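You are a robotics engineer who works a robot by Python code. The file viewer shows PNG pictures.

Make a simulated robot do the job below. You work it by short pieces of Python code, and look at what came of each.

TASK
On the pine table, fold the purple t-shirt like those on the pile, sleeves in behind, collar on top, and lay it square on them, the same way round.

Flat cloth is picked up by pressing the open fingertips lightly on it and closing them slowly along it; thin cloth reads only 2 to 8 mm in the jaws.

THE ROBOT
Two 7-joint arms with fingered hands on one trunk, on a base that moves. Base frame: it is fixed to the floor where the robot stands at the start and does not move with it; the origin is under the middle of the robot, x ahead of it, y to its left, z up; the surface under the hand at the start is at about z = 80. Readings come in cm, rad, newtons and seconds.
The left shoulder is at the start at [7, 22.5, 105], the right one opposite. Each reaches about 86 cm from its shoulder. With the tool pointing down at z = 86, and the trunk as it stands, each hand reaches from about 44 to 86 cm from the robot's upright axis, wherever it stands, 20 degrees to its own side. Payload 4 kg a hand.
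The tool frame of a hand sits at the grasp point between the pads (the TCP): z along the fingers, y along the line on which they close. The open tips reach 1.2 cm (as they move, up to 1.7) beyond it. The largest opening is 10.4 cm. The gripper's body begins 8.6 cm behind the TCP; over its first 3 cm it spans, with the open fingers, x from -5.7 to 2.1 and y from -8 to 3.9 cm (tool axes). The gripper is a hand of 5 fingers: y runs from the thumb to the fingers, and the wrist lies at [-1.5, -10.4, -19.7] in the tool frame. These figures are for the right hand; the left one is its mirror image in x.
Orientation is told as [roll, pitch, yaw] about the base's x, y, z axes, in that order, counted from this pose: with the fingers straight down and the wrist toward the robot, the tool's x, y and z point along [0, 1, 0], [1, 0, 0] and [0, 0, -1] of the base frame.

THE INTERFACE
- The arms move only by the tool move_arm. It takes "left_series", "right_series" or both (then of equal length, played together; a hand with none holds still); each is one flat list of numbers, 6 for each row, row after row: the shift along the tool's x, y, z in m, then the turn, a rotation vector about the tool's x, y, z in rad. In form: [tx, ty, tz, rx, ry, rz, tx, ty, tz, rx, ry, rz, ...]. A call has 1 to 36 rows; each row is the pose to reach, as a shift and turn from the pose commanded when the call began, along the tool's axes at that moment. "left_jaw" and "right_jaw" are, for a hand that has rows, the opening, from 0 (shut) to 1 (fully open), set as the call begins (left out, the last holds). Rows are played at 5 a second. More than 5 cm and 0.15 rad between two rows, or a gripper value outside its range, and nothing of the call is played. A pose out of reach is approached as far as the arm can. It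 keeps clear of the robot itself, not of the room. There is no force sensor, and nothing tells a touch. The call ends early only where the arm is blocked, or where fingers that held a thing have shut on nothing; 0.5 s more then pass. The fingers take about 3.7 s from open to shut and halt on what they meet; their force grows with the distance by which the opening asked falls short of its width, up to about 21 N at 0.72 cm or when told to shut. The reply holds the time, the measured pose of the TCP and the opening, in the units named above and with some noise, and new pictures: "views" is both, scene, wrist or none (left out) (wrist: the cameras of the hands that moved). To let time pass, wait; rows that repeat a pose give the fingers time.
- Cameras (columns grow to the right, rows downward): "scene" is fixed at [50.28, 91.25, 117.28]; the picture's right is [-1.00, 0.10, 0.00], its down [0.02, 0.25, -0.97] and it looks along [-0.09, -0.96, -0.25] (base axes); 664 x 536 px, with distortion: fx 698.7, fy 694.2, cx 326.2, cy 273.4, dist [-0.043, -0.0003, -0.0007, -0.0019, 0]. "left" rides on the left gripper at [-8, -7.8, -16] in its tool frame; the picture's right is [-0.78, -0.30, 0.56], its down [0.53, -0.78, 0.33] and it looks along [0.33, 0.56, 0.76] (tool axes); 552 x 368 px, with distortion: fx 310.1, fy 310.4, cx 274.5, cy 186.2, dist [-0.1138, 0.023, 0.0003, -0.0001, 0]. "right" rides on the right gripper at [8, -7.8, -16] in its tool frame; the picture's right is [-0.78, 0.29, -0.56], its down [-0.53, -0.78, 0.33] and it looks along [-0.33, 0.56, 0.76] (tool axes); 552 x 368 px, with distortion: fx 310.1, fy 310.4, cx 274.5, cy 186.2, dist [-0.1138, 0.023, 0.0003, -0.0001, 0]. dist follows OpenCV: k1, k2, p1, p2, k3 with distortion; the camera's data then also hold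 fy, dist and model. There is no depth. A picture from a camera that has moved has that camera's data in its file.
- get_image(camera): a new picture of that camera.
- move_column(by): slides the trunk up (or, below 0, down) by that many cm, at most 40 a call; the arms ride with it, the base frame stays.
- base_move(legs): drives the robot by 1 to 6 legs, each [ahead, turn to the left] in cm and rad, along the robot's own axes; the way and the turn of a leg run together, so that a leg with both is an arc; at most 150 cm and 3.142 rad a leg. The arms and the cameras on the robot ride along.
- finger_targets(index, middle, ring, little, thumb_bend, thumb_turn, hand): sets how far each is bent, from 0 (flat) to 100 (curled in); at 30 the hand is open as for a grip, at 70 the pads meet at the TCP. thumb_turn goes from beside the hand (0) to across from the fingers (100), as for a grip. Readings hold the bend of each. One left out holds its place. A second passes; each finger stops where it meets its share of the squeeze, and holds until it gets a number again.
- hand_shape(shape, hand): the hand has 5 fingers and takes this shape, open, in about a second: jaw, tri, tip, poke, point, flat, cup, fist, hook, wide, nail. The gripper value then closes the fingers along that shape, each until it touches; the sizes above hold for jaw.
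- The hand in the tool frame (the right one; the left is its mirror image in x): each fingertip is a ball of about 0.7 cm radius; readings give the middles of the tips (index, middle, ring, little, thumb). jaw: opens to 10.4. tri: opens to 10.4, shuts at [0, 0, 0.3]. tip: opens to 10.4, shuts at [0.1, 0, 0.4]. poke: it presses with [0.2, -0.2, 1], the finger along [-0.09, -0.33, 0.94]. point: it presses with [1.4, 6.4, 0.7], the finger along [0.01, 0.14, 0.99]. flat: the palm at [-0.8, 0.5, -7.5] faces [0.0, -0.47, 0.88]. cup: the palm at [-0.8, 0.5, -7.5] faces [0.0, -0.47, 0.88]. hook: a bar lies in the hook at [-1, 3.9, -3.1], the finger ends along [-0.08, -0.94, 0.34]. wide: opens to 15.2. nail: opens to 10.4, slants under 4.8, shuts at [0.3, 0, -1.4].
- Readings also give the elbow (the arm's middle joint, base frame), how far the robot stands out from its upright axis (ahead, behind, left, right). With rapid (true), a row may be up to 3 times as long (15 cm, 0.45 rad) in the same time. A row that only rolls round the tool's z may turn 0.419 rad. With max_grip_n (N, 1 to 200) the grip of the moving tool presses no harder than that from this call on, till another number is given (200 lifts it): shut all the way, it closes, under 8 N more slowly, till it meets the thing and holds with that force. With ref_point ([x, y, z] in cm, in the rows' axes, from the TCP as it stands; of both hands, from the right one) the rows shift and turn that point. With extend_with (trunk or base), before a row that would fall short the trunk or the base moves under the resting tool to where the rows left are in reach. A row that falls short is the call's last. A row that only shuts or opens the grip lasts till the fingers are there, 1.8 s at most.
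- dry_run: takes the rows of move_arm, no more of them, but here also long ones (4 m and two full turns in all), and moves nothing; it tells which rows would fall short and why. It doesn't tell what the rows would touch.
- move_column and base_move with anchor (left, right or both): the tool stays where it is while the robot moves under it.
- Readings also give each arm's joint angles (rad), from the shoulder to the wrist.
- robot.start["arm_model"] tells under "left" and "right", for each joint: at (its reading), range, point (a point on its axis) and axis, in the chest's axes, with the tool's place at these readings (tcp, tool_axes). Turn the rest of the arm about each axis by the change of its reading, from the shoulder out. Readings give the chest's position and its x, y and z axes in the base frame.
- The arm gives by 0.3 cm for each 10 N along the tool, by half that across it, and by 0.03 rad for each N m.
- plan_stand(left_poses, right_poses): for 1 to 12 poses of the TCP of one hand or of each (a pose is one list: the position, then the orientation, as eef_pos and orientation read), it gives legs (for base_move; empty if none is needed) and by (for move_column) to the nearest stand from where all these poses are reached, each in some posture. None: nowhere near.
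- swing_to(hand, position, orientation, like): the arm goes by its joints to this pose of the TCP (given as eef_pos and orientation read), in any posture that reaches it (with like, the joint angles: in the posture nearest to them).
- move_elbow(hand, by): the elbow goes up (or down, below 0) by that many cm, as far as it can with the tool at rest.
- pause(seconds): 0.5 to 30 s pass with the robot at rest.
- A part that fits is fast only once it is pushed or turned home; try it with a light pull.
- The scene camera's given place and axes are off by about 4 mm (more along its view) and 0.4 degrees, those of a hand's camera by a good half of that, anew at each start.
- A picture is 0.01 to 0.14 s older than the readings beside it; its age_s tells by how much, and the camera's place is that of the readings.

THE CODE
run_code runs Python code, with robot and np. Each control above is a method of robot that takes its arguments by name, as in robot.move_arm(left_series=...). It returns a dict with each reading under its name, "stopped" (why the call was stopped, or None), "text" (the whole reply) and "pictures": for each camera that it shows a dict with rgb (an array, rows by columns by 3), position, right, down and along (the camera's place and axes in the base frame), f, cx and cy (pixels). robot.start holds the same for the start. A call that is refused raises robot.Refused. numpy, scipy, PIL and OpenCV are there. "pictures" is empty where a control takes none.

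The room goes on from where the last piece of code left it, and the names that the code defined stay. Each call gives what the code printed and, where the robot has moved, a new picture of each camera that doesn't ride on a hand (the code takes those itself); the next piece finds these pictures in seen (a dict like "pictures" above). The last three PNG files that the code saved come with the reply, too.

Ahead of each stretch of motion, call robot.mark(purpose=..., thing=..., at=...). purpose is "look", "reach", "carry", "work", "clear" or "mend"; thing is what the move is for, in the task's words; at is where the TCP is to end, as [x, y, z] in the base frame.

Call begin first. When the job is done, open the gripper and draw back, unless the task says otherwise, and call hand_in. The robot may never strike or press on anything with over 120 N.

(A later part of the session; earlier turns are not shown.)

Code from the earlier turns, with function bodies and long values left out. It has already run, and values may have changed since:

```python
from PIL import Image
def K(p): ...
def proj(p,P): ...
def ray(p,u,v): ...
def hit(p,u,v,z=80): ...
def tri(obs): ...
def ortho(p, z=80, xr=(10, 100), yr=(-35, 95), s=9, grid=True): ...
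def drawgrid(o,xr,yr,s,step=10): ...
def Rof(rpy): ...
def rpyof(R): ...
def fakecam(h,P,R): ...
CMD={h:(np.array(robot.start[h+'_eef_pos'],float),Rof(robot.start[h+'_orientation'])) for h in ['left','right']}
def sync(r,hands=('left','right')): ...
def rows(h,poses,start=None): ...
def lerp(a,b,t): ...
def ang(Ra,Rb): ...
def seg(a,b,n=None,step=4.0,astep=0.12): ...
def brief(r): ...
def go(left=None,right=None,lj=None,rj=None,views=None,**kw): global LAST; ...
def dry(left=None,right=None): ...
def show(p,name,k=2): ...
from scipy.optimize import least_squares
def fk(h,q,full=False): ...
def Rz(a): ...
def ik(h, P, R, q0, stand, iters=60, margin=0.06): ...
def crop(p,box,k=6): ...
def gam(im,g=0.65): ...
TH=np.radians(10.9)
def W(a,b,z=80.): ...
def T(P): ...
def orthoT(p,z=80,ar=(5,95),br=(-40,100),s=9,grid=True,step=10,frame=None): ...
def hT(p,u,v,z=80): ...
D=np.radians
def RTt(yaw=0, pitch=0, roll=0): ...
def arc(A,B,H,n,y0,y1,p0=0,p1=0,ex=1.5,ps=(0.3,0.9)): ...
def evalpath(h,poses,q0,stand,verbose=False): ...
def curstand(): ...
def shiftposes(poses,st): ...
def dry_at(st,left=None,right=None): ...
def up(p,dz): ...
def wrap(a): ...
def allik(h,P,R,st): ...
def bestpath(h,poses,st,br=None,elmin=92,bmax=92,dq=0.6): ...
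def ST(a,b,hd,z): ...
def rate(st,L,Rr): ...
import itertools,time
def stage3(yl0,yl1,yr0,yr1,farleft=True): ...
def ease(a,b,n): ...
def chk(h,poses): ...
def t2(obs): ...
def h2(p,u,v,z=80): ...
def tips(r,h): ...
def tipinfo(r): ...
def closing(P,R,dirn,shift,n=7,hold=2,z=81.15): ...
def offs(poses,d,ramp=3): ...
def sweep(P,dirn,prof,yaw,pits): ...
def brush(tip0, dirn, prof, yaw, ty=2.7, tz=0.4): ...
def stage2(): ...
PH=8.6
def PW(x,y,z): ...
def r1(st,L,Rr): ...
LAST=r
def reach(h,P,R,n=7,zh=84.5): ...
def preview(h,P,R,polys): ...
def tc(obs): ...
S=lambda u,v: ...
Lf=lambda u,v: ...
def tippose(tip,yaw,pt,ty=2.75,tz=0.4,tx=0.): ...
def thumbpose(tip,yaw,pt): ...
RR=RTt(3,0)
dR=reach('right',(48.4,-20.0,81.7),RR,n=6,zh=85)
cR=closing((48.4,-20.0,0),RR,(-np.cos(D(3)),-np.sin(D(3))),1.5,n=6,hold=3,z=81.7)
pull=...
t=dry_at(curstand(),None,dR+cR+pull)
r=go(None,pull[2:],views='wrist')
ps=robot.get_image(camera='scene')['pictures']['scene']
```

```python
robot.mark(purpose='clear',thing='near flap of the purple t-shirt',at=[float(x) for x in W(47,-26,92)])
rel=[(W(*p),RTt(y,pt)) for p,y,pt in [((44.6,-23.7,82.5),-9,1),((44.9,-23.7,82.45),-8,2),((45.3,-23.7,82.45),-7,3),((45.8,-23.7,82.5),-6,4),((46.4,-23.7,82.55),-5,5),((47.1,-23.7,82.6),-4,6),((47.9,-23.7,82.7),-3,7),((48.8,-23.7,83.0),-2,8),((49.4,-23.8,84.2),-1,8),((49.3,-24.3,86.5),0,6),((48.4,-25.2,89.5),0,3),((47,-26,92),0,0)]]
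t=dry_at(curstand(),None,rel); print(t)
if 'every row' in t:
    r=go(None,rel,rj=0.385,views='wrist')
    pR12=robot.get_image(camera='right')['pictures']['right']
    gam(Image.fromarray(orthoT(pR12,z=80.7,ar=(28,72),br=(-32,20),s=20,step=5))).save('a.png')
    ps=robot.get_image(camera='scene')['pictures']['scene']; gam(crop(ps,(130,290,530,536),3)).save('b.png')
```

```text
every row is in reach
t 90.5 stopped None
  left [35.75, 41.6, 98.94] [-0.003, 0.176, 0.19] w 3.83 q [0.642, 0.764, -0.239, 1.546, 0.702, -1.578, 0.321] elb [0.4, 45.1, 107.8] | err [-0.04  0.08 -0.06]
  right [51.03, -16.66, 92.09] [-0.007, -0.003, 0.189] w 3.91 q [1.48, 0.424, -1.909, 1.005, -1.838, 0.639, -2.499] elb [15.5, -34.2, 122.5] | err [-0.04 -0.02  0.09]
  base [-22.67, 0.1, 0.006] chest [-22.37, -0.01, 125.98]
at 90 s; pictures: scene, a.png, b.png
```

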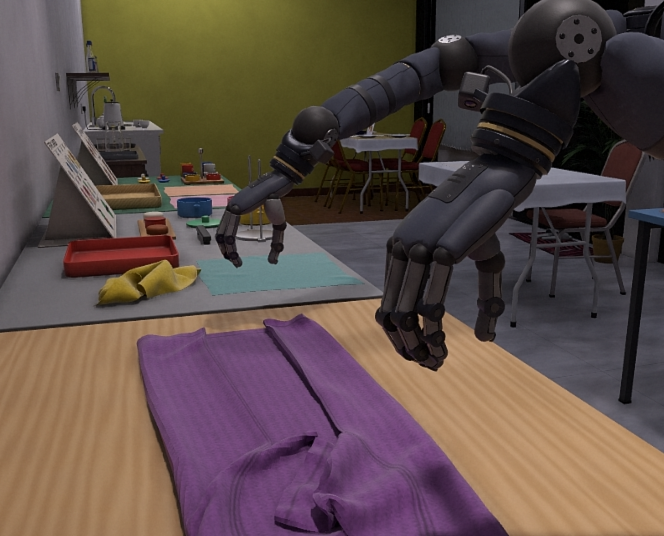

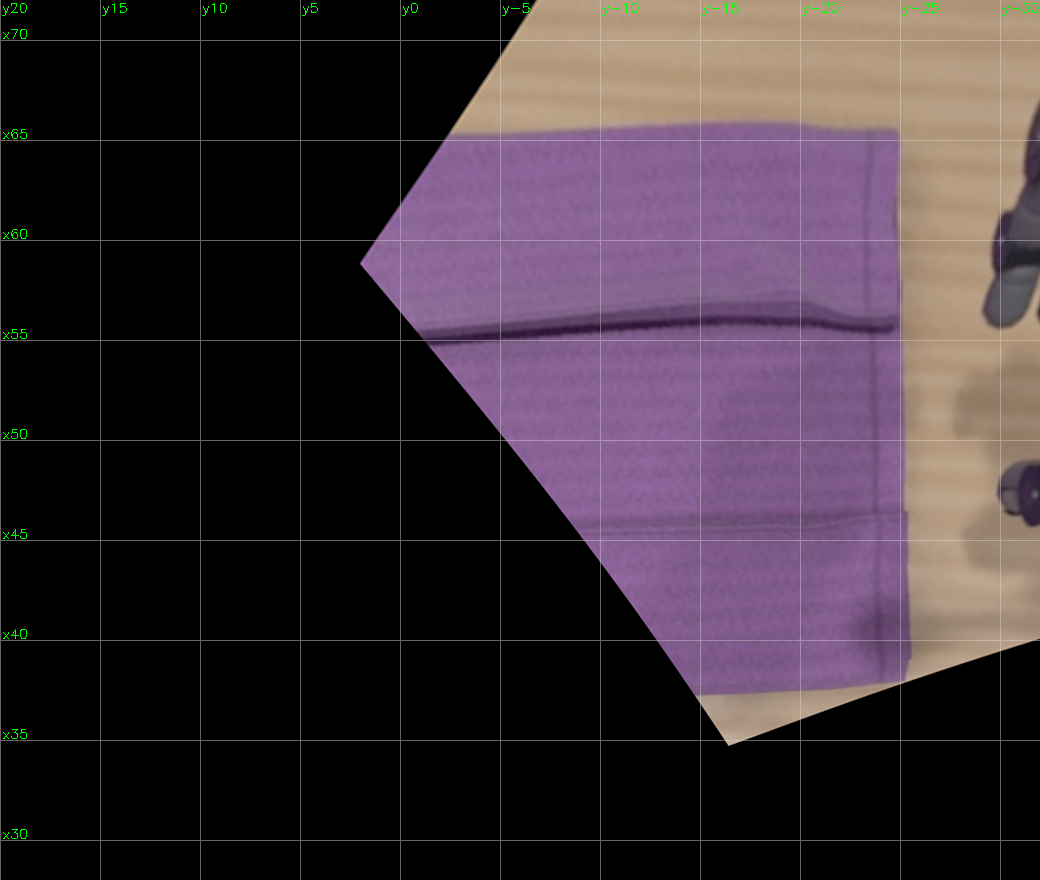

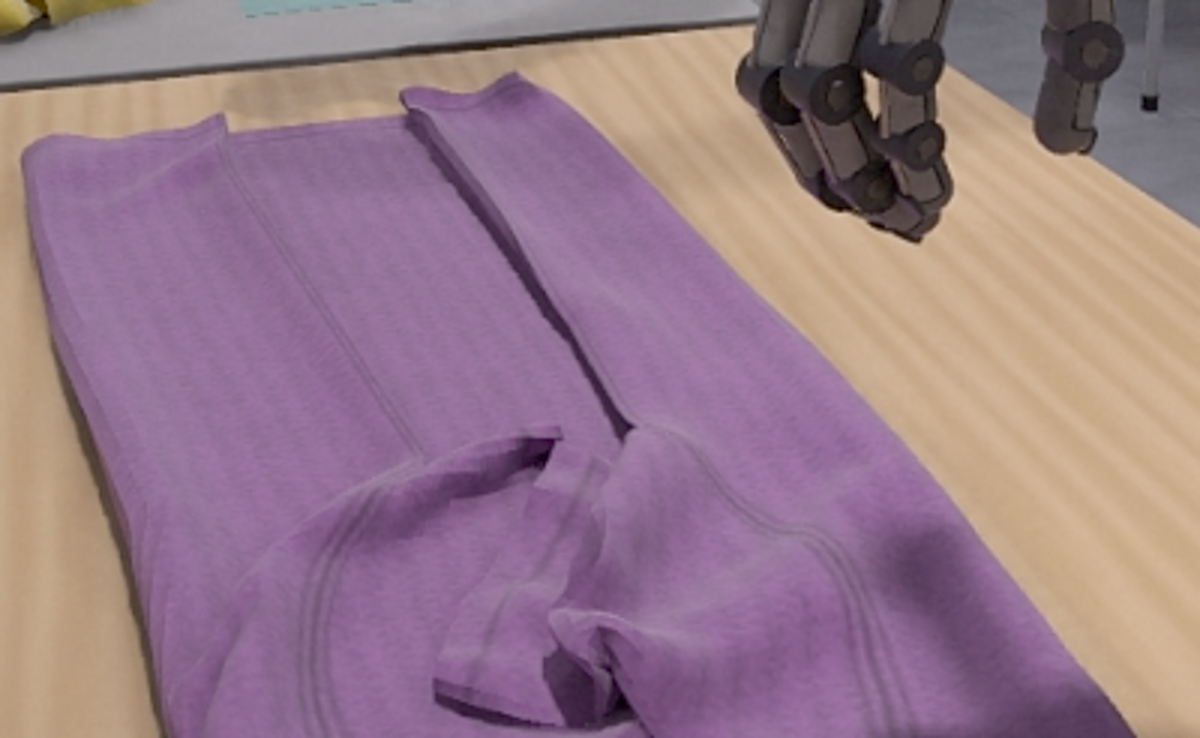

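```python
def s3():
    L=[(W(61.6,-23.6,88),RTt(-90,-6)),(W(61.6,-23.6,81.4),RTt(-90,-6))]+arc((61.6,-21.7,81.4),(61.0,37.8,83.5),27,10,-90,-90,-12,5)+[(W(61,43,84),RTt(-90,-5))]
    Rr=[(W(41.6,-23.9,88),RTt(90,6)),(W(41.6,-23.9,81.4),RTt(90,6))]+arc((41.6,-22,81.4),(41.0,37.8,83.5),27,10,90,90,12,0)+[(W(41,43,84),RTt(90,8))]
    return L,Rr
L3,R3=s3()
res=[]
for a0,b0,z in itertools.product((2,5,8),(13,17,21),(120,126)):
    A=[(hd,r1(ST(a0,b0,hd,z),L3[:7],R3[:7])) for hd in (-30,-37,-44,-51)]
    B=[(hd,r1(ST(a0,b0,hd,z),L3[6:],R3[6:])) for hd in (7,0,-7,-14)]
    f=lambda X,k:max([(min(v[0],v[k]),h) for h,v in X])
    print(a0,b0,z,'br0',f(A,1),f(B,1),'br1',f(A,2),f(B,2))
```

```text
2 13 120 br0 (0.12, -37) (0.08, 0) br1 (0.12, -37) (0.2, 7)
2 13 126 br0 (-0.01, -37) (0.16, 0) br1 (-0.01, -37) (0.16, 0)
2 17 120 br0 (-9.0, -30) (0.14, -7) br1 (-9.0, -30) (0.29, 0)
2 17 126 br0 (-9.0, -30) (0.2, 0) br1 (-9.0, -30) (0.29, 0)
2 21 120 br0 (-9.0, -30) (0.16, -7) br1 (-9.0, -30) (0.29, -7)
2 21 126 br0 (-9.0, -30) (0.27, -7) br1 (-9.0, -30) (0.27, -7)
5 13 120 br0 (0.27, -44) (0.06, -7) br1 (0.27, -44) (0.2, 0)
5 13 126 br0 (0.12, -37) (0.12, 0) br1 (0.12, -37) (0.18, 0)
5 17 120 br0 (0.14, -44) (0.09, -7) br1 (0.14, -44) (0.28, 0)
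5 17 126 br0 (-0.01, -44) (0.18, -7) br1 (-0.01, -44) (0.25, 0)
5 21 120 br0 (-0.01, -44) (0.16, -14) br1 (-0.01, -44) (0.31, -7)
5 21 126 br0 (-9.0, -30) (0.22, -7) br1 (-9.0, -30) (0.3, -7)
8 13 120 br0 (0.38, -37) (-0.01, -7) br1 (0.38, -37) (0.19, 0)
8 13 126 br0 (0.27, -44) (0.08, 0) br1 (0.27, -44) (0.15, 0)
8 17 120 br0 (0.29, -44) (0.08, -14) br1 (0.29, -44) (0.2, -7)
8 17 126 br0 (0.14, -44) (0.15, -7) br1 (0.14, -44) (0.2, -7)
8 21 120 br0 (0.14, -44) (0.09, -14) br1 (0.14, -44) (0.28, -7)
8 21 126 br0 (-0.01, -44) (0.2, -14) br1 (-0.01, -44) (0.25, -7)
at 90 s; pictures: none, as the robot has not moved
```

```python
def s4(pit=25):
    L=[(W(61.3,40.5,88),RTt(-100,12)),(W(61.3,40.5,81.7),RTt(-100,12)),(W(61,38.5,81.7),RTt(-100,pit)),(W(61,36,92),RTt(-98,15)),(W(61,33,104),RTt(-95,10)),(W(61,32,118),RTt(-90,10))]
    Rr=[(W(40.9,40.5,88),RTt(-80,12)),(W(40.9,40.5,81.7),RTt(-80,12)),(W(41.2,38.5,81.7),RTt(-80,pit)),(W(41.2,36,92),RTt(-82,15)),(W(41.2,33,104),RTt(-85,10)),(W(41.2,32,118),RTt(-85,10))]
    return L,Rr
def s5():
    xs=[(-17,118,10),(-14,111,8),(-7,104,4),(1,97,0),(8,90,-3),(13.5,85,-5),(19,85.5,8)]
    return [(PW(x,10,z),RTt(PH-5,p)) for x,z,p in xs],[(PW(x,-10,z),RTt(PH+5,p)) for x,z,p in xs]
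L4,R4=s4();L5,R5=s5()
for a0,b0,z in itertools.product((0,5,10),(40,48,56),(122,132)):
    A=[(hd,r1(ST(a0,b0,hd,z),L4,R4)) for hd in (-10,-20,-30,-40,-50)]
    B=[(hd,r1(ST(a0,b0,hd,z),L5,R5)) for hd in (0,7,14,21,28)]
    f=lambda X,k:max([(min(v[0],v[k]),h) for h,v in X])
    print(a0,b0,z,'br0',f(A,1),f(B,1),'br1',f(A,2),f(B,2))
```

```text
0 40 122 br0 (-0.11, -10) (-9.0, 28) br1 (-0.11, -10) (-9.0, 28)
0 40 132 br0 (-9.0, -10) (-9.0, 28) br1 (-9.0, -10) (-9.0, 28)
0 48 122 br0 (0.05, -10) (-9.0, 28) br1 (-0.0, -10) (-9.0, 28)
0 48 132 br0 (-9.0, -10) (-9.0, 28) br1 (-9.0, -10) (-9.0, 28)
0 56 122 br0 (0.09, -20) (-9.0, 28) br1 (0.09, -20) (-9.0, 28)
0 56 132 br0 (0.01, -30) (-9.0, 28) br1 (0.02, -30) (-9.0, 28)
5 40 122 br0 (-0.12, -10) (-9.0, 28) br1 (-0.13, -10) (-9.0, 28)
5 40 132 br0 (-9.0, -10) (-9.0, 28) br1 (-9.0, -10) (-9.0, 28)
5 48 122 br0 (0.03, -10) (-9.0, 28) br1 (-0.06, -20) (-9.0, 28)
5 48 132 br0 (-0.03, -20) (-9.0, 28) br1 (-0.03, -20) (-9.0, 28)
5 56 122 br0 (0.15, -10) (-9.0, 28) br1 (-0.02, -30) (-9.0, 28)
5 56 132 br0 (0.11, -20) (-9.0, 28) br1 (0.04, -30) (-9.0, 28)
10 40 122 br0 (-0.12, -10) (-9.0, 28) br1 (-0.21, -10) (-9.0, 28)
10 40 132 br0 (-9.0, -10) (-9.0, 28) br1 (-9.0, -10) (-9.0, 28)
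10 48 122 br0 (0.03, -10) (-0.14, 21) br1 (-0.16, -30) (-0.14, 21)
10 48 132 br0 (0.04, -10) (-9.0, 28) br1 (-0.06, -10) (-9.0, 28)
10 56 122 br0 (0.12, -10) (-0.06, 21) br1 (-0.05, -30) (-0.06, 21)
10 56 132 br0 (0.09, -10) (-0.19, 14) br1 (0.01, -30) (-0.19, 14)
at 90 s; pictures: none, as the robot has not moved
```

```python
def s4(pit=25):
    L=[(W(61.3,40.5,88),RTt(-100,12)),(W(61.3,40.5,81.7),RTt(-100,12)),(W(61,38.5,81.7),RTt(-100,pit)),(W(61,36,92),RTt(-98,25)),(W(61,33,104),RTt(-95,28)),(W(61,32,116),RTt(-90,30))]
    Rr=[(W(40.9,40.5,88),RTt(-80,12)),(W(40.9,40.5,81.7),RTt(-80,12)),(W(41.2,38.5,81.7),RTt(-80,pit)),(W(41.2,36,92),RTt(-82,25)),(W(41.2,33,104),RTt(-85,28)),(W(41.2,32,116),RTt(-85,30))]
    return L,Rr
def s5():
    xs=[(-17,116,30),(-13,110,25),(-7,104,18),(-1,98,12),(6,92,6),(13.5,85,0),(18,85.5,10)]
    return [(PW(x,10,z),RTt(PH-5,p)) for x,z,p in xs],[(PW(x,-10,z),RTt(PH+5,p)) for x,z,p in xs]
L4,R4=s4();L5,R5=s5()
f=lambda X,k:max([(min(v[0],v[k]),h,v[0],v[k]) for h,v in X])
for a0,b0,z in itertools.product((-10,-4,2),(50,58),(116,126)):
    A=[(hd,r1(ST(a0,b0,hd,z),L4,R4)) for hd in (-10,-20,-30,-40,-50)]
    B=[(hd,r1(ST(a0,b0,hd,z),L5[:4],R5[:4])) for hd in (0,7,14,21,28)]
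    print(a0,b0,z,'br0',f(A,1),f(B,1),'br1',f(A,2),f(B,2))
print()
for a0,b0,z in itertools.product((6,10,13),(54,60,64),(110,118,126)):
    B=[(hd,r1(ST(a0,b0,hd,z),L5[3:],R5[3:])) for hd in (0,7,14,21)]
    print(a0,b0,z,'br0',f(B,1),'br1',f(B,2))
```

```text
-10 50 116 br0 (-0.29, -30, 0.08, -0.29) (0.3, 21, 0.3, 0.44) br1 (-0.29, -30, 0.08, -0.29) (0.3, 21, 0.3, 0.44)
-10 50 126 br0 (-9.0, -10, -9.0, 0.08) (0.36, 14, 0.42, 0.36) br1 (-9.0, -10, -9.0, 0.08) (0.42, 14, 0.42, 0.45)
-10 58 116 br0 (-0.28, -40, 0.17, -0.28) (0.26, 21, 0.26, 0.28) br1 (-0.28, -40, 0.17, -0.28) (0.26, 21, 0.26, 0.28)
-10 58 126 br0 (-9.0, -10, -9.0, 0.16) (0.29, 7, 0.32, 0.29) br1 (-9.0, -10, -9.0, 0.16) (0.32, 7, 0.32, 0.41)
-4 50 116 br0 (-0.02, -20, 0.22, -0.02) (0.22, 21, 0.22, 0.29) br1 (-0.02, -20, 0.22, -0.02) (0.22, 21, 0.22, 0.29)
-4 50 126 br0 (-0.19, -30, 0.16, -0.19) (0.22, 14, 0.22, 0.31) br1 (-0.19, -30, 0.16, -0.19) (0.22, 14, 0.22, 0.31)
-4 58 116 br0 (0.08, -20, 0.08, 0.11) (0.12, 21, 0.13, 0.12) br1 (0.08, -20, 0.08, 0.11) (0.12, 21, 0.13, 0.12)
-4 58 126 br0 (0.03, -30, 0.03, 0.03) (0.13, 14, 0.2, 0.13) br1 (0.03, -30, 0.03, 0.03) (0.13, 14, 0.2, 0.13)
2 50 116 br0 (0.06, -10, 0.34, 0.06) (0.1, 21, 0.1, 0.17) br1 (-0.03, -20, 0.45, -0.03) (0.1, 21, 0.1, 0.17)
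2 50 126 br0 (0.06, -10, 0.06, 0.07) (0.08, 21, 0.11, 0.08) br1 (-0.01, -20, 0.29, -0.01) (0.08, 21, 0.11, 0.08)
2 58 116 br0 (0.15, -10, 0.17, 0.15) (-0.02, 21, -0.02, -0.02) br1 (0.03, -20, 0.43, 0.03) (-0.02, 21, -0.02, -0.02)
2 58 126 br0 (0.12, -20, 0.14, 0.12) (-0.03, 14, -0.0, -0.03) br1 (0.04, -30, 0.36, 0.04) (-0.03, 14, -0.0, -0.03)

6 54 110 br0 (-0.05, 14, -0.05, 0.35) br1 (-0.05, 14, -0.05, 0.35)
6 54 118 br0 (-9.0, 21, -9.0, 0.44) br1 (-9.0, 21, -9.0, 0.44)
6 54 126 br0 (-9.0, 21, -9.0, 0.26) br1 (-9.0, 21, -9.0, 0.26)
6 60 110 br0 (-0.12, 14, -0.12, 0.45) br1 (-0.12, 14, -0.12, 0.45)
6 60 118 br0 (-9.0, 21, -9.0, 0.37) br1 (-9.0, 21, -9.0, 0.37)
6 60 126 br0 (-9.0, 21, -9.0, 0.23) br1 (-9.0, 21, -9.0, 0.41)
6 64 110 br0 (-0.14, 14, -0.14, 0.42) br1 (-0.14, 14, -0.14, 0.42)
6 64 118 br0 (-0.03, 7, -0.03, 0.31) br1 (-0.03, 7, -0.03, 0.31)
6 64 126 br0 (-9.0, 21, -9.0, 0.17) br1 (-9.0, 21, -9.0, 0.37)
10 54 110 br0 (-0.05, 21, -0.05, 0.37) br1 (-0.05, 21, -0.05, 0.37)
10 54 118 br0 (0.03, 14, 0.03, 0.45) br1 (0.03, 14, 0.03, 0.45)
10 54 126 br0 (-9.0, 21, -9.0, 0.3) br1 (-9.0, 21, -9.0, 0.42)
10 60 110 br0 (-0.14, 0, -0.14, 0.38) br1 (-0.14, 0, -0.14, 0.38)
10 60 118 br0 (0.03, 21, 0.03, 0.24) br1 (0.03, 21, 0.03, 0.24)
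10 60 126 br0 (0.19, 7, 0.19, 0.29) br1 (0.19, 7, 0.19, 0.29)
10 64 110 br0 (-0.14, 21, -0.14, 0.19) br1 (-0.14, 21, -0.14, 0.19)
10 64 118 br0 (-0.01, 21, -0.01, 0.18) br1 (-0.01, 21, -0.01, 0.18)
10 64 126 br0 (0.18, 7, 0.18, 0.22) br1 (0.18, 7, 0.18, 0.38)
13 54 110 br0 (-0.07, 0, -0.07, 0.37) br1 (-0.07, 0, -0.07, 0.37)
13 54 118 br0 (0.03, 21, 0.03, 0.28) br1 (0.03, 21, 0.03, 0.28)
13 54 126 br0 (0.26, 14, 0.26, 0.32) br1 (0.26, 14, 0.26, 0.44)
13 60 110 br0 (-0.16, 0, -0.16, 0.45) br1 (-0.16, 0, -0.16, 0.45)
13 60 118 br0 (-0.04, 21, -0.04, 0.15) br1 (-0.04, 21, -0.04, 0.15)
13 60 126 br0 (0.18, 14, 0.18, 0.22) br1 (0.18, 14, 0.18, 0.31)
13 64 110 br0 (-0.18, 7, -0.18, 0.29) br1 (-0.18, 7, -0.18, 0.29)
13 64 118 br0 (-0.06, 21, -0.06, 0.08) br1 (-0.06, 21, -0.06, 0.08)
13 64 126 br0 (0.16, 7, 0.16, 0.2) br1 (0.18, 14, 0.18, 0.25)
at 90 s; pictures: none, as the robot has not moved
```

```python
def drive(s,legs,n=20):
    x,y,h=s; out=[]
    for d,t in legs:
        for i in range(n):
            x+=d/n*np.cos(h+t/n/2); y+=d/n*np.sin(h+t/n/2); h+=t/n; out.append((x,y,h))
    return out
def curT():
    c=curstand(); p=T([c[0],c[1],0]); return (p[0],p[1],c[2]-TH)
def report(legs):
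    s=curT(); tr=drive(s,legs); print('end',np.round([tr[-1][0],tr[-1][1],np.degrees(tr[-1][2])],1))
    for nm,P in [(h+k,T(LAST[h+k])) for h in ('left','right') for k in ('_eef_pos','_elbow')]:
        loc=Rz(-s[2])@(P-[s[0],s[1],0]); pts=np.array([Rz(h)@loc+[x,y,0] for x,y,h in tr]); print(nm,pts.min(0).round(),pts.max(0).round(),pts[-1].round())
    col=np.array([Rz(h)@np.array([cx,cy,0])+[x,y,0] for x,y,h in tr for cx in (-6.6,-20) for cy in (-6,6)]); print('column max a',col[:,0].max().round(1))
s=curT(); print(s)
def res(v):
    e=drive(s,[(v[0],v[1]),(v[2],v[3])])[-1]; return [e[0]-7.5,e[1]-15,30*(e[2]-D(-42)),0.02*(v[0]-1.6*v[2])]
v=least_squares(res,[20,1,12,-1.5]).x; print(v); legs=[[float(v[0]),float(v[1])],[float(v[2]),float(v[3])]]; report(legs)
legs2=[[0,0.53],[31.8,0],[0,-1.08]]; report(legs2)
```

```text
(np.float64(-21.968307357449344), np.float64(4.220245472556905), np.float64(-0.18484094095446363))
[21.43847967  1.27201876 13.3990498  -1.8202161 ]
end [  7.5  15.  -42. ]
left_eef_pos [-13.   7.  99.] [78. 85. 99.] [78.  7. 99.]
left_elbow [-33.  33. 108.] [ 55.  67. 108.] [ 55.  33. 108.]
right_eef_pos [ 45. -47.  92.] [76. 70. 92.] [ 51. -47.  92.]
right_elbow [ 12. -36. 122.] [ 49.  30. 122.] [ 12. -36. 122.]
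column max a 6.6
end [  8.   15.  -42.1]
left_eef_pos [19.  7. 99.] [79. 74. 99.] [79.  7. 99.]
left_elbow [-16.  33. 108.] [ 55.  65. 108.] [ 55.  33. 108.]
right_eef_pos [ 48. -47.  92.] [83. 24. 92.] [ 51. -47.  92.]
right_elbow [ 10. -36. 122.] [ 55.  -5. 122.] [ 13. -36. 122.]
column max a 7.1
at 90 s; pictures: none, as the robot has not moved
```

```python
robot.mark(purpose='reach',thing='hem of the purple t-shirt',at=[float(x) for x in W(61.6,-23.6,81.4)])
r=robot.base_move(legs=[[0,0.535],[31.3,0],[0,-1.085]]); LAST=r; print(r['stopped'])
r=robot.pause(seconds=0.5); LAST=r; sync(r); brief(r); s=curT(); print(s[0],s[1],np.degrees(s[2]))
pL13=robot.get_image(camera='left')['pictures']['left'];pR13=robot.get_image(camera='right')['pictures']['right']
show(pL13,'a.png'); show(pR13,'b.png')
```

```text
None
t 97.5 stopped None
  left [76.19, 20.59, 98.92] [-0.003, 0.176, -0.37] w 3.83 q [0.644, 0.763, -0.239, 1.545, 0.7, -1.578, 0.321] elb [48.1, 42.3, 107.8] | err [0. 0. 0.]
  right [58.23, -36.88, 92.0] [-0.007, -0.004, -0.372] w 3.91 q [1.477, 0.421, -1.908, 1.0, -1.838, 0.637, -2.505] elb [18.8, -32.8, 122.4] | err [0. 0. 0.]
  base [4.75, 15.93, -0.553] chest [4.81, 16.18, 125.98]
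7.782785675646334 14.97854289064708 -42.64788127945015
at 98 s; pictures: scene, a.png, b.png
```

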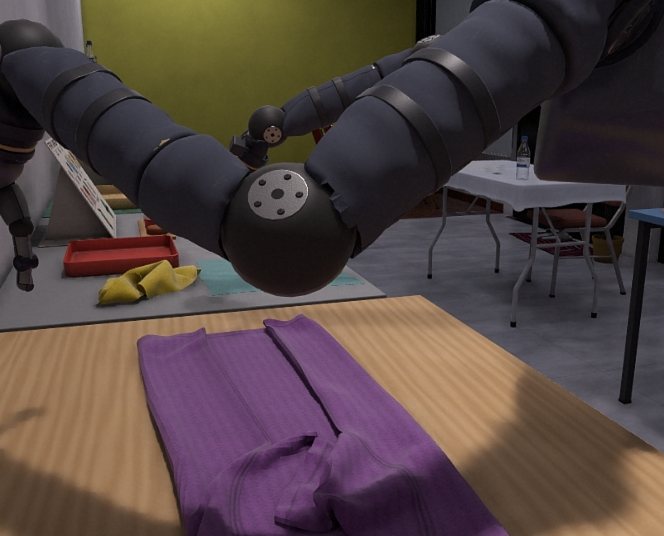

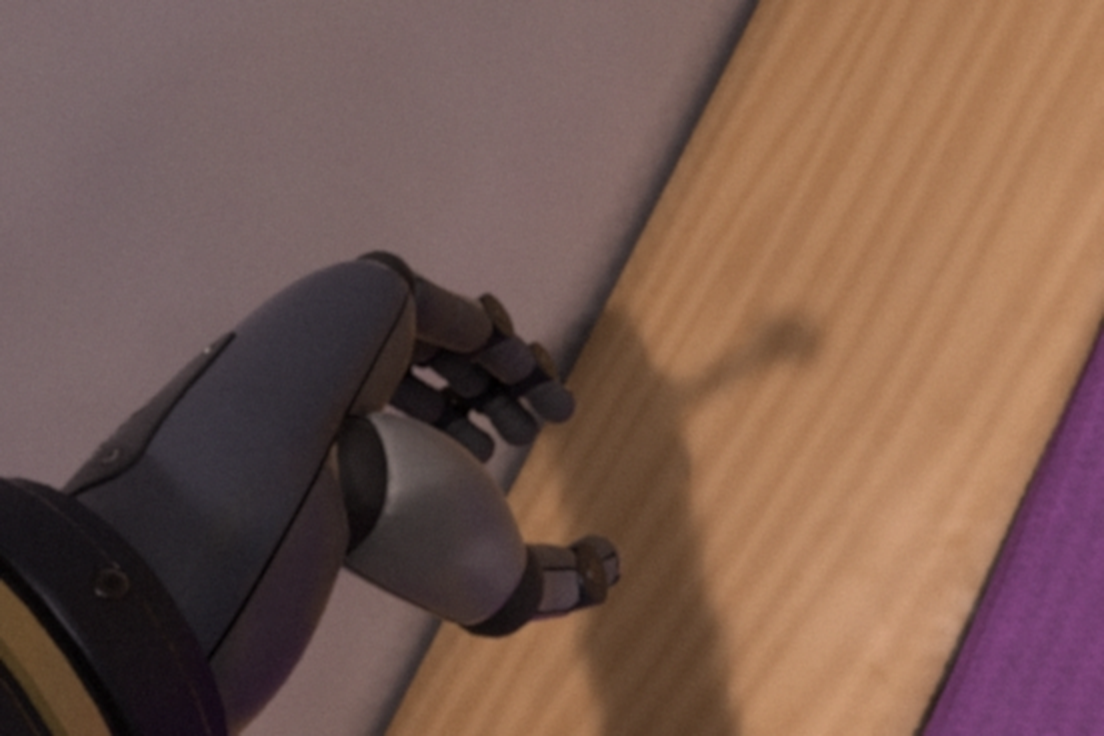

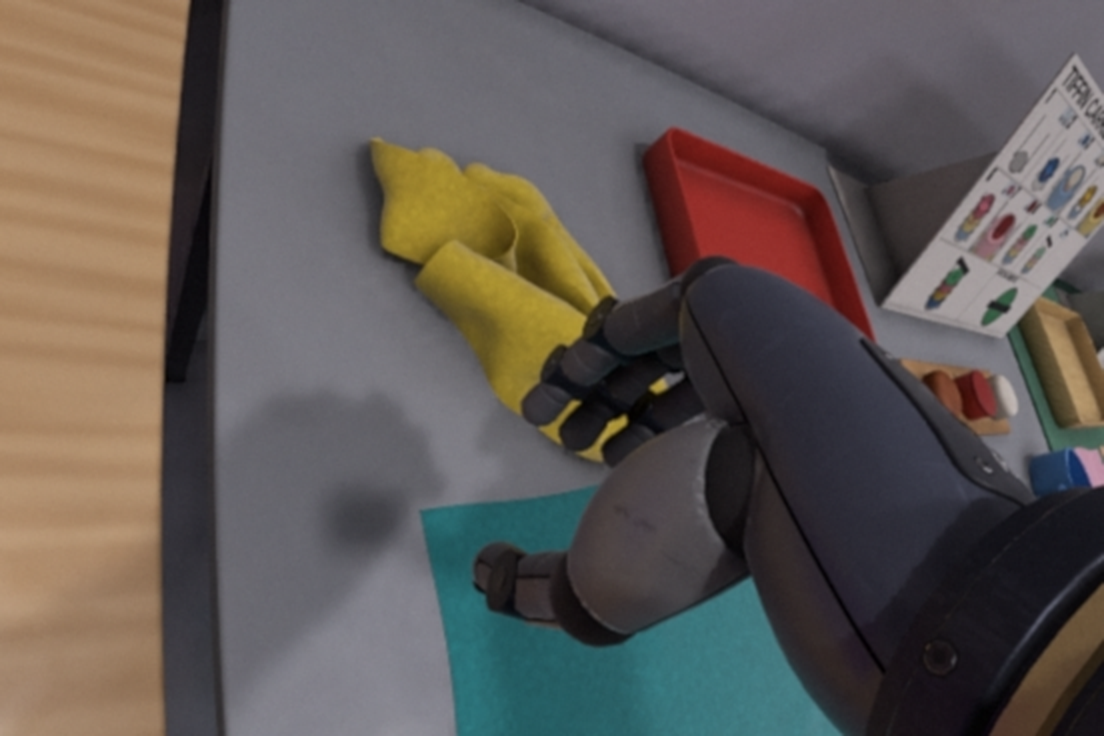

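```python
st=curstand()
tgt=(W(41.6,-25,93),RTt(90,6))
for b in (0,1):
    v,Q,E=bestpath('right',[tgt]+R3[:7],st,b); print(b,round(v,2)); print(Q.round(2)); print(E.round())
    q0=np.array(LAST['right_joint angles']); 
    Rb=Rz(st[2]); o=np.array([st[0],st[1],st[3]])
    for u in np.linspace(0,1,9):
        P,R,pts,ax=fk('right',q0*(1-u)+Q[0]*u,True); Pw=Rb@P+o; Rw=Rb@R
        print('   ',T(Pw).round(),'cam',T(Pw+Rw@[8,-7.8,-16]).round(),'wrist',T(Rb@pts[5]+o).round())
    globals()['Qr%d'%b]=Q
print(dry_at(st,None,seg(CMD['right'],tgt,n=20)))
print(dry_at(st,L3[:7],None))
```

```text
0 0.23
[[ 1.42  0.37 -1.79  1.08 -0.8   1.36  1.34]
 [ 1.33  0.33 -1.8   1.02 -0.82  1.31  1.29]
 [ 1.28  0.22 -1.99  0.81 -0.66  1.26  1.1 ]
 [ 1.41  0.26 -2.08  1.01 -0.47  1.22  1.14]
 [ 1.64  0.24 -2.25  1.27 -0.26  1.08  1.18]
 [ 1.85  0.19 -2.28  1.49 -0.12  0.95  1.26]
 [ 2.03  0.07 -2.24  1.65  0.    0.82  1.38]
 [ 2.18 -0.11 -2.12  1.7   0.08  0.69  1.55]]
[[ 14. -35. 121.]
 [ 14. -34. 118.]
 [ 17. -31. 116.]
 [ 16. -33. 120.]
 [ 17. -33. 127.]
 [ 18. -31. 134.]
 [ 19. -27. 140.]
 [ 21. -21. 144.]]
    [ 50. -47.  92.] cam [ 48. -36. 108.] wrist [ 41. -43. 112.]
    [ 51. -44.  92.] cam [ 51. -39. 110.] wrist [ 41. -42. 112.]
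    [ 51. -41.  92.] cam [ 52. -43. 111.] wrist [ 41. -41. 112.]
    [ 52. -39.  92.] cam [ 50. -46. 110.] wrist [ 42. -41. 112.]
    [ 51. -37.  91.] cam [ 47. -48. 107.] wrist [ 42. -40. 112.]
    [ 50. -35.  91.] cam [ 42. -47. 104.] wrist [ 42. -39. 112.]
    [ 47. -33.  91.] cam [ 38. -44. 103.] wrist [ 43. -39. 112.]
    [ 45. -29.  91.] cam [ 35. -39. 105.] wrist [ 43. -38. 112.]
    [ 42. -25.  93.] cam [ 34. -34. 108.] wrist [ 43. -37. 112.]
1 0.23
[[ 1.19  0.37 -1.32  1.08  1.96 -1.56 -1.67]
 [ 1.07  0.32 -1.25  1.02  1.84 -1.54 -1.72]
 [ 1.07  0.25 -1.45  0.81  1.97 -1.43 -1.91]
 [ 1.16  0.32 -1.55  1.01  2.16 -1.39 -1.8 ]
 [ 1.36  0.37 -1.73  1.27  2.34 -1.24 -1.66]
 [ 1.53  0.35 -1.8   1.49  2.44 -1.1  -1.49]
 [ 1.7   0.24 -1.81  1.65  2.49 -0.95 -1.28]
 [ 1.88  0.01 -1.83  1.7   2.58 -0.78 -1.1 ]]
[[ 12. -34. 115.]
 [ 13. -32. 111.]
 [ 15. -30. 111.]
 [ 14. -32. 113.]
 [ 14. -34. 119.]
 [ 15. -35. 124.]
 [ 18. -32. 130.]
 [ 22. -27. 136.]]
    [ 50. -47.  92.] cam [ 48. -36. 108.] wrist [ 41. -43. 112.]
    [ 58. -39.  97.] cam [ 50. -37. 114.] wrist [ 41. -42. 112.]
    [ 63. -38. 105.] cam [ 49. -41. 119.] wrist [ 42. -41. 111.]
    [ 64. -44. 110.] cam [ 47. -46. 118.] wrist [ 42. -40. 111.]
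    [ 62. -51. 109.] cam [ 43. -49. 114.] wrist [ 43. -39. 111.]
    [ 57. -53. 101.] cam [ 39. -48. 109.] wrist [ 43. -39. 111.]
    [ 51. -48.  93.] cam [ 36. -43. 105.] wrist [ 43. -38. 111.]
    [ 46. -37.  89.] cam [ 35. -38. 105.] wrist [ 43. -38. 111.]
    [ 42. -25.  93.] cam [ 34. -34. 108.] wrist [ 43. -37. 112.]
right hand would fall short: row 4, 5, 6, 7, 8, 9, 10, 11, 12, 13, 14, 15, 16, 17, 18, 19, 20 (row 4: joint 7 at its end (1 is at the shoulder); short by 0.9 cm and 0.07 rad; another posture of the arm reaches the last pose; with extend_with the robot looks for a place from which the rows are in reach)
every row is in reach
at 98 s; pictures: scene
```

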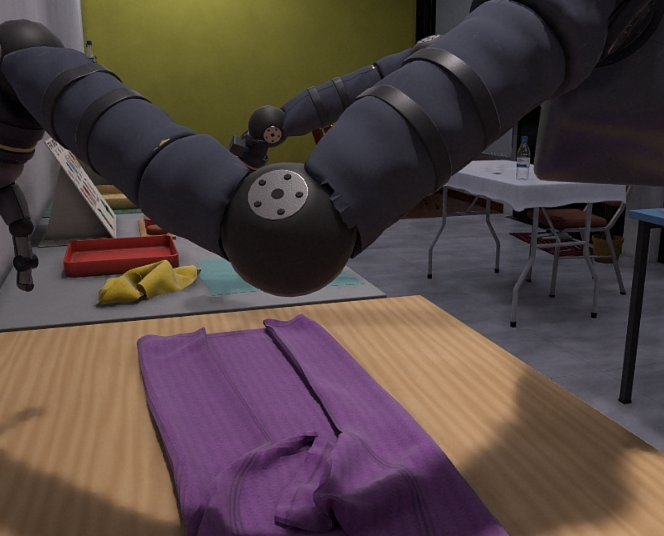

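```python
try:
    r=robot.swing_to(hand='right',position=[float(x) for x in tgt[0]],orientation=[float(x) for x in rpyof(tgt[1])],like=[float(x) for x in Qr1[0]])
    LAST=r; CMD['right']=tgt; brief(r); print(r['text'][:300])
    pR14=robot.get_image(camera='right')['pictures']['right']
    gam(Image.fromarray(orthoT(pR14,z=80.7,ar=(28,72),br=(-32,20),s=20,step=5))).save('a.png')
except robot.Refused as e: print('refused',e)
```

```text
t 102.9 stopped None
  left [76.18, 20.57, 98.93] [-0.003, 0.176, -0.37] w 3.83 q [0.644, 0.763, -0.239, 1.545, 0.7, -1.578, 0.321] elb [48.1, 42.3, 107.8] | err [-0.01 -0.02  0.01]
  right [45.57, -16.58, 93.05] [0.0, -0.106, 1.763] w 3.91 q [1.192, 0.37, -1.332, 1.082, 1.967, -1.552, -1.67] elb [18.6, -30.7, 114.8] | err [-0.01  0.1   0.05]
  base [4.75, 15.93, -0.555] chest [4.8, 16.16, 125.97]
time: 102.9
left_eef_pos: [76.18, 20.57, 98.93]
left_orientation: [-0.003, 0.176, -0.37]
left_grip_width: 3.83
left_shape: jaw
left_bend: [55.0, 55.0, 55.0, 55.0, 56.0, 100.0]
left_fingertips: [[-0.57, 2.72, 0.42], [1.14, 2.63, 0.35], [2.73, 2.81, 0.08], [4.23, 2.96, -1.19], [0.08, -2.85, 0.31]]
lef
at 103 s; pictures: scene, a.png
```

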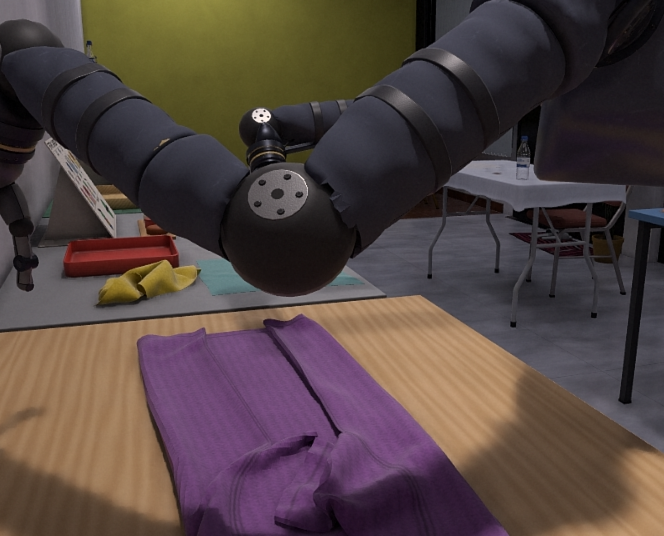

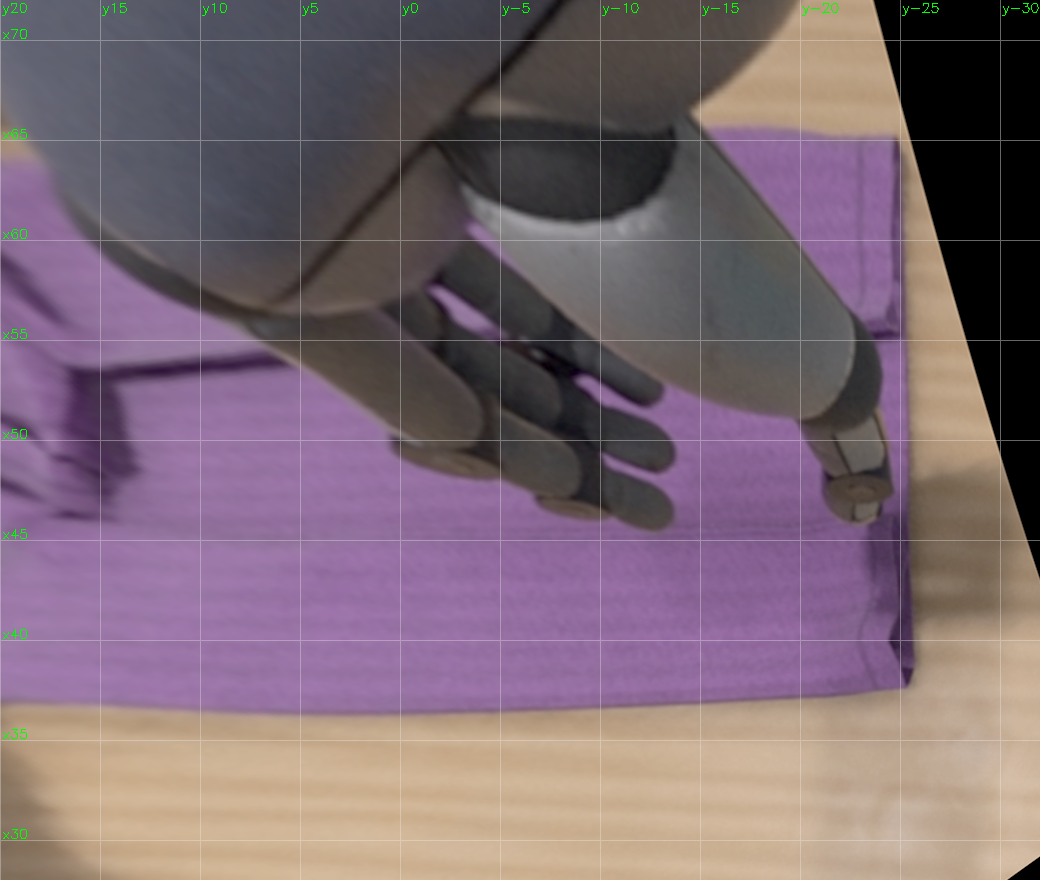

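```python
def edgepinch(inner,yaw,outer_is_thumb,p0,p1,zin,s0=2.35,n=6,hold=3,press=0.22,zout=80.72):
    # inner: (a,b) of the inner tip, which stays put; returns [first pose]+closing rows
    out=[]
    for i in range(0,n+hold+1):
        u=0 if i==0 else min(1,(i+0.5)/n); s=s0+(0.75-s0)*u; R=RTt(yaw,p0+(p1-p0)*u)
        f=R@np.array([0,s,0.4+0.08*u]); th=R@np.array([0,-s-0.05,0.3+0.08*u])
        ti,to=(f,th) if outer_is_thumb else (th,f)
        P=W(inner[0],inner[1],0)-ti; P[2]=max(zin-ti[2],zout-to[2])-press
        out.append((P,R))
    return out
def approach(h,pose,n,dz=3.5):
    return ease(CMD[h],up(pose,dz),n)+[up(pose,z) for z in (1.8,0.8,0.3,0)]
eL=edgepinch((61.6,-21.2),-90,False,-7,-11,81.25); eR=edgepinch((41.5,-21.6),90,True,9.5,15,81.25)
print([T(p[0]).round(2).tolist() for p in eL]);print([T(p[0]).round(2).tolist() for p in eR])
aL=approach('left',eL[0],12); aR=approach('right',eR[0],12)
gl=T(eL[-1][0]); gr=T(eR[-1][0])
hL=arc((gl[0],gl[1],81.5),(61.1,37.6,83.6),27,26,-90,-90,-11,4); hR=arc((gr[0],gr[1],81.5),(41.0,37.6,83.6),27,26,90,90,15,0)
print(chk('left',aL),[T(p[0]).round(1).tolist() for p in hL])
t=dry_at(curstand(),aL+[eL[-1]]+hL[:13],aR+[eR[-1]]+hR[:13]); print(t)
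if 'every row' in t:
    r=go(aL,aR,lj=0.31,rj=0.31,views='wrist'); tipinfo(r)
    gam(crop(r['pictures']['left'],(150,100,450,368),3)).save('a.png'); gam(crop(r['pictures']['right'],(100,100,400,368),3)).save('b.png')
```

```text
[[61.6, -23.62, 81.18], [61.6, -23.23, 81.19], [61.6, -22.96, 81.18], [61.6, -22.7, 81.17], [61.6, -22.44, 81.18], [61.6, -22.19, 81.22], [61.6, -22.06, 81.25], [61.6, -22.06, 81.25], [61.6, -22.06, 81.25], [61.6, -22.06, 81.25]]
[[41.5, -23.98, 81.19], [41.5, -23.59, 81.19], [41.5, -23.34, 81.18], [41.5, -23.08, 81.16], [41.5, -22.83, 81.21], [41.5, -22.57, 81.27], [41.5, -22.45, 81.3], [41.5, -22.45, 81.3], [41.5, -22.45, 81.3], [41.5, -22.45, 81.3]]
(np.float64(3.58), np.float64(0.098)) [[61.6, -21.7, 83.4], [61.6, -20.9, 85.5], [61.6, -19.8, 87.7], [61.6, -18.4, 90.1], [61.6, -16.7, 92.6], [61.5, -14.6, 95.1], [61.5, -12.3, 97.7], [61.5, -9.6, 100.2], [61.5, -6.7, 102.6], [61.4, -3.4, 104.8], [61.4, 0.1, 106.9], [61.4, 3.8, 108.5], [61.4, 7.8, 109.5], [61.3, 11.7, 108.8], [61.3, 15.5, 107.4], [61.3, 19.0, 105.6], [61.2, 22.2, 103.6], [61.2, 25.2, 101.4], [61.2, 27.8, 99.1], [61.2, 30.2, 96.7], [61.1, 32.2, 94.3], [61.1, 34.0, 92.0], [61.1, 35.4, 89.7], [61.1, 36.5, 87.5], [61.1, 37.2, 85.5], [61.1, 37.6, 83.6]]
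every row is in reach
t 106.4 stopped None
  left [64.84, -11.59, 81.44] [-0.002, 0.122, -1.381] w 3.38 q [0.834, 0.126, -0.658, 0.848, 0.798, -1.066, -0.515] elb [45.7, 20.7, 105.2] | err [-0.11 -0.05  0.26]
  right [45.39, -15.73, 81.56] [-0.007, -0.162, 1.761] w 3.29 q [1.04, 0.215, -1.354, 0.723, 1.937, -1.499, -1.96] elb [20.3, -26.0, 109.9] | err [ 0.1  -0.03  0.37]
  base [4.75, 15.93, -0.555] chest [4.67, 16.23, 126.07]
left T [ 61.48 -23.64  81.44] tips [[60.93, -25.89, 80.78], [62.56, -25.84, 80.8], [61.48, -21.21, 81.46]] tool [[-0.55, 2.31, 0.38], [1.08, 2.26, 0.37], [0.0, -2.42, 0.28]] [58.0, 57.0, 58.0, 58.0, 57.0, 100.0]
right T [ 41.6  -24.03  81.56] tips [[40.98, -21.73, 81.44], [42.73, -21.69, 81.53], [41.5, -26.23, 80.92]] tool [[0.62, 2.25, 0.48], [-1.13, 2.3, 0.41], [0.1, -2.28, 0.28]] [58.0, 58.0, 58.0, 58.0, 57.0, 100.0]
at 106 s; pictures: scene, a.png, b.png
```

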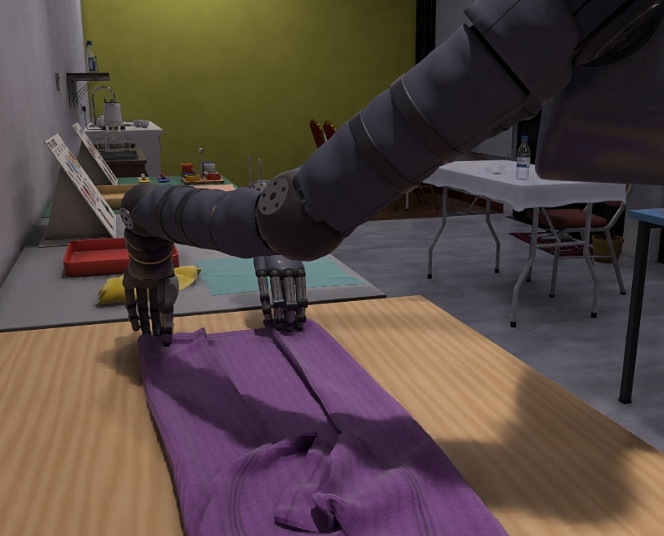

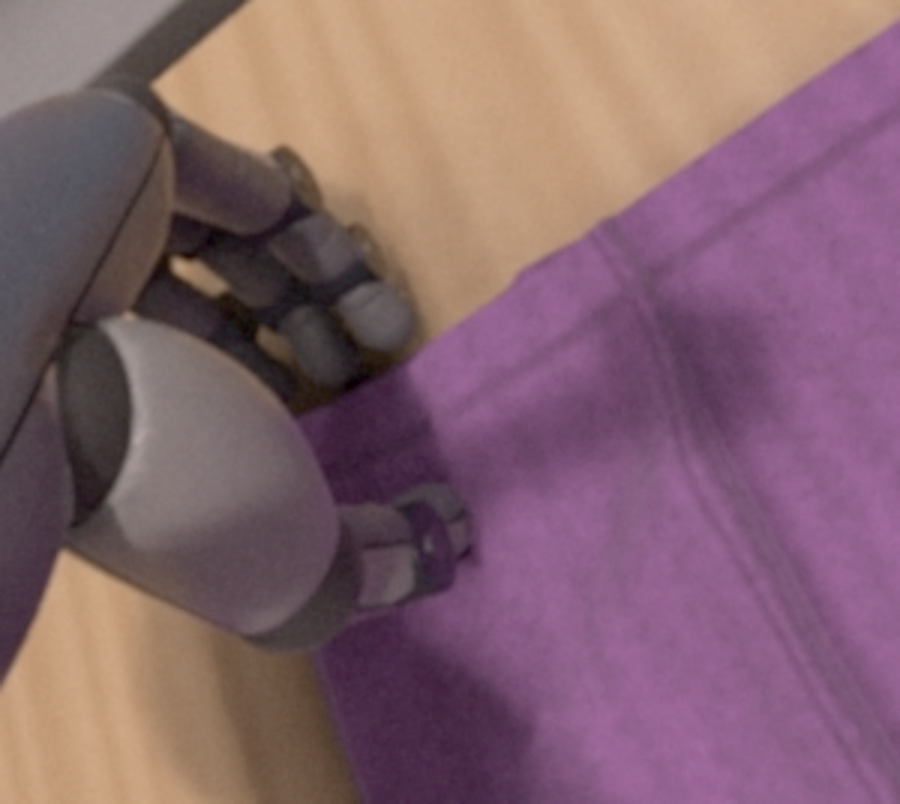

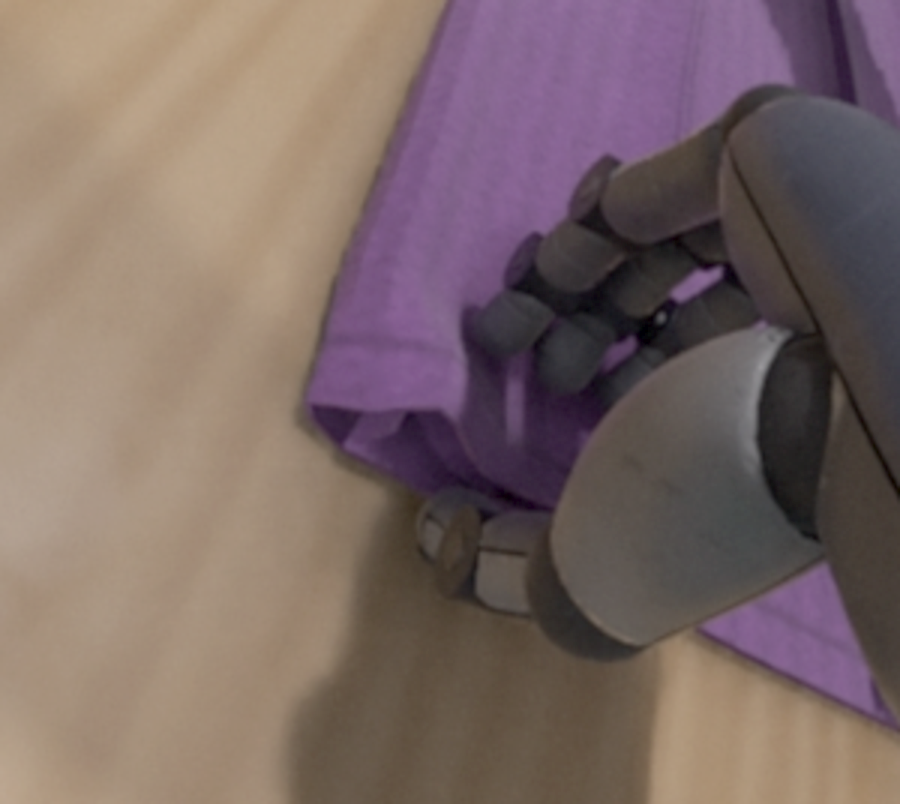

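```python
eR=edgepinch((41.5,-21.6),90,True,13,20,81.35,zout=80.76)
r=go(eL[1:],eR[1:],lj=0,rj=0,views='wrist',max_grip_n=12); tipinfo(r)
gl=T(eL[-1][0]); gr=T(eR[-1][0])
hL=arc((gl[0],gl[1],81.5),(61.1,37.6,83.6),27,26,-90,-90,-11,4,ps=(0.05,0.8)); hR=arc((gr[0],gr[1],81.6),(41.0,37.6,83.6),27,26,90,90,20,0,ps=(0.02,0.5))
print(dry_at(curstand(),hL[:13],hR[:13]))
robot.mark(purpose='work',thing='hem of the purple t-shirt, up to its shoulders',at=[float(x) for x in hL[-1][0]])
r=go(hL[:4],hR[:4],views='wrist'); tipinfo(r)
gam(crop(r['pictures']['left'],(150,100,450,368),3)).save('a.png'); gam(crop(r['pictures']['right'],(100,100,400,368),3)).save('b.png')
ps=robot.get_image(camera='scene')['pictures']['scene']; gam(crop(ps,(100,230,400,430),4)).save('c.png')
```

```text
t 108.7 stopped None
  left [64.59, -10.02, 81.4] [0.004, 0.192, -1.381] w 0.0 q [0.836, 0.143, -0.679, 0.878, 0.771, -1.136, -0.476] elb [46.0, 21.2, 105.2] | err [-0.07 -0.01  0.15]
  right [45.11, -14.24, 81.67] [-0.002, -0.347, 1.761] w 0.0 q [1.025, 0.103, -1.29, 0.449, 2.025, -1.653, -2.114] elb [22.4, -22.9, 109.4] | err [ 0.11 -0.02  0.35]
  base [4.75, 15.93, -0.553] chest [4.7, 16.19, 126.04]
left T [ 61.53 -22.05  81.4 ] tips [[60.91, -22.46, 80.83], [62.59, -22.06, 80.89], [61.48, -21.11, 81.18]] tool [[-0.62, 0.51, 0.48], [1.06, 0.1, 0.5], [-0.05, -0.88, 0.4]] [70.0, 71.0, 72.0, 72.0, 70.0, 100.0]
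right T [ 41.6  -22.51  81.67] tips [[40.82, -22.11, 81.42], [42.76, -21.94, 81.33], [41.51, -23.41, 80.92]] tool [[0.78, 0.29, 0.37], [-1.16, 0.42, 0.52], [0.09, -1.1, 0.4]] [70.0, 70.0, 72.0, 72.0, 69.0, 100.0]
every row is in reach
t 110.5 stopped None
  left [63.93, -6.54, 90.15] [0.0, 0.173, -1.38] w 0.0 q [0.808, 0.297, -0.625, 1.276, 0.808, -1.382, -0.335] elb [47.6, 26.1, 105.0] | err [-0.01 -0.08  0.02]
  right [44.3, -10.65, 90.25] [-0.002, -0.281, 1.763] w 0.0 q [1.072, 0.332, -1.293, 1.098, 2.035, -1.508, -1.684] elb [18.2, -29.1, 111.2] | err [ 0.02 -0.03  0.01]
  base [4.75, 15.93, -0.555] chest [4.84, 16.07, 125.92]
left T [ 61.54 -18.51  90.15] tips [[60.92, -18.93, 89.59], [62.6, -18.52, 89.64], [61.43, -17.67, 89.93]] tool [[-0.62, 0.51, 0.48], [1.06, 0.1, 0.5], [-0.11, -0.79, 0.36]] [68.0, 71.0, 72.0, 72.0, 70.0, 100.0]
right T [ 41.49 -18.83  90.25] tips [[40.92, -18.45, 89.92], [42.65, -18.29, 89.87], [41.6, -19.84, 89.54]] tool [[0.57, 0.28, 0.42], [-1.16, 0.42, 0.52], [-0.11, -1.16, 0.4]] [69.0, 70.0, 72.0, 72.0, 70.0, 100.0]
at 111 s; pictures: scene, a.png, b.png, c.png
```

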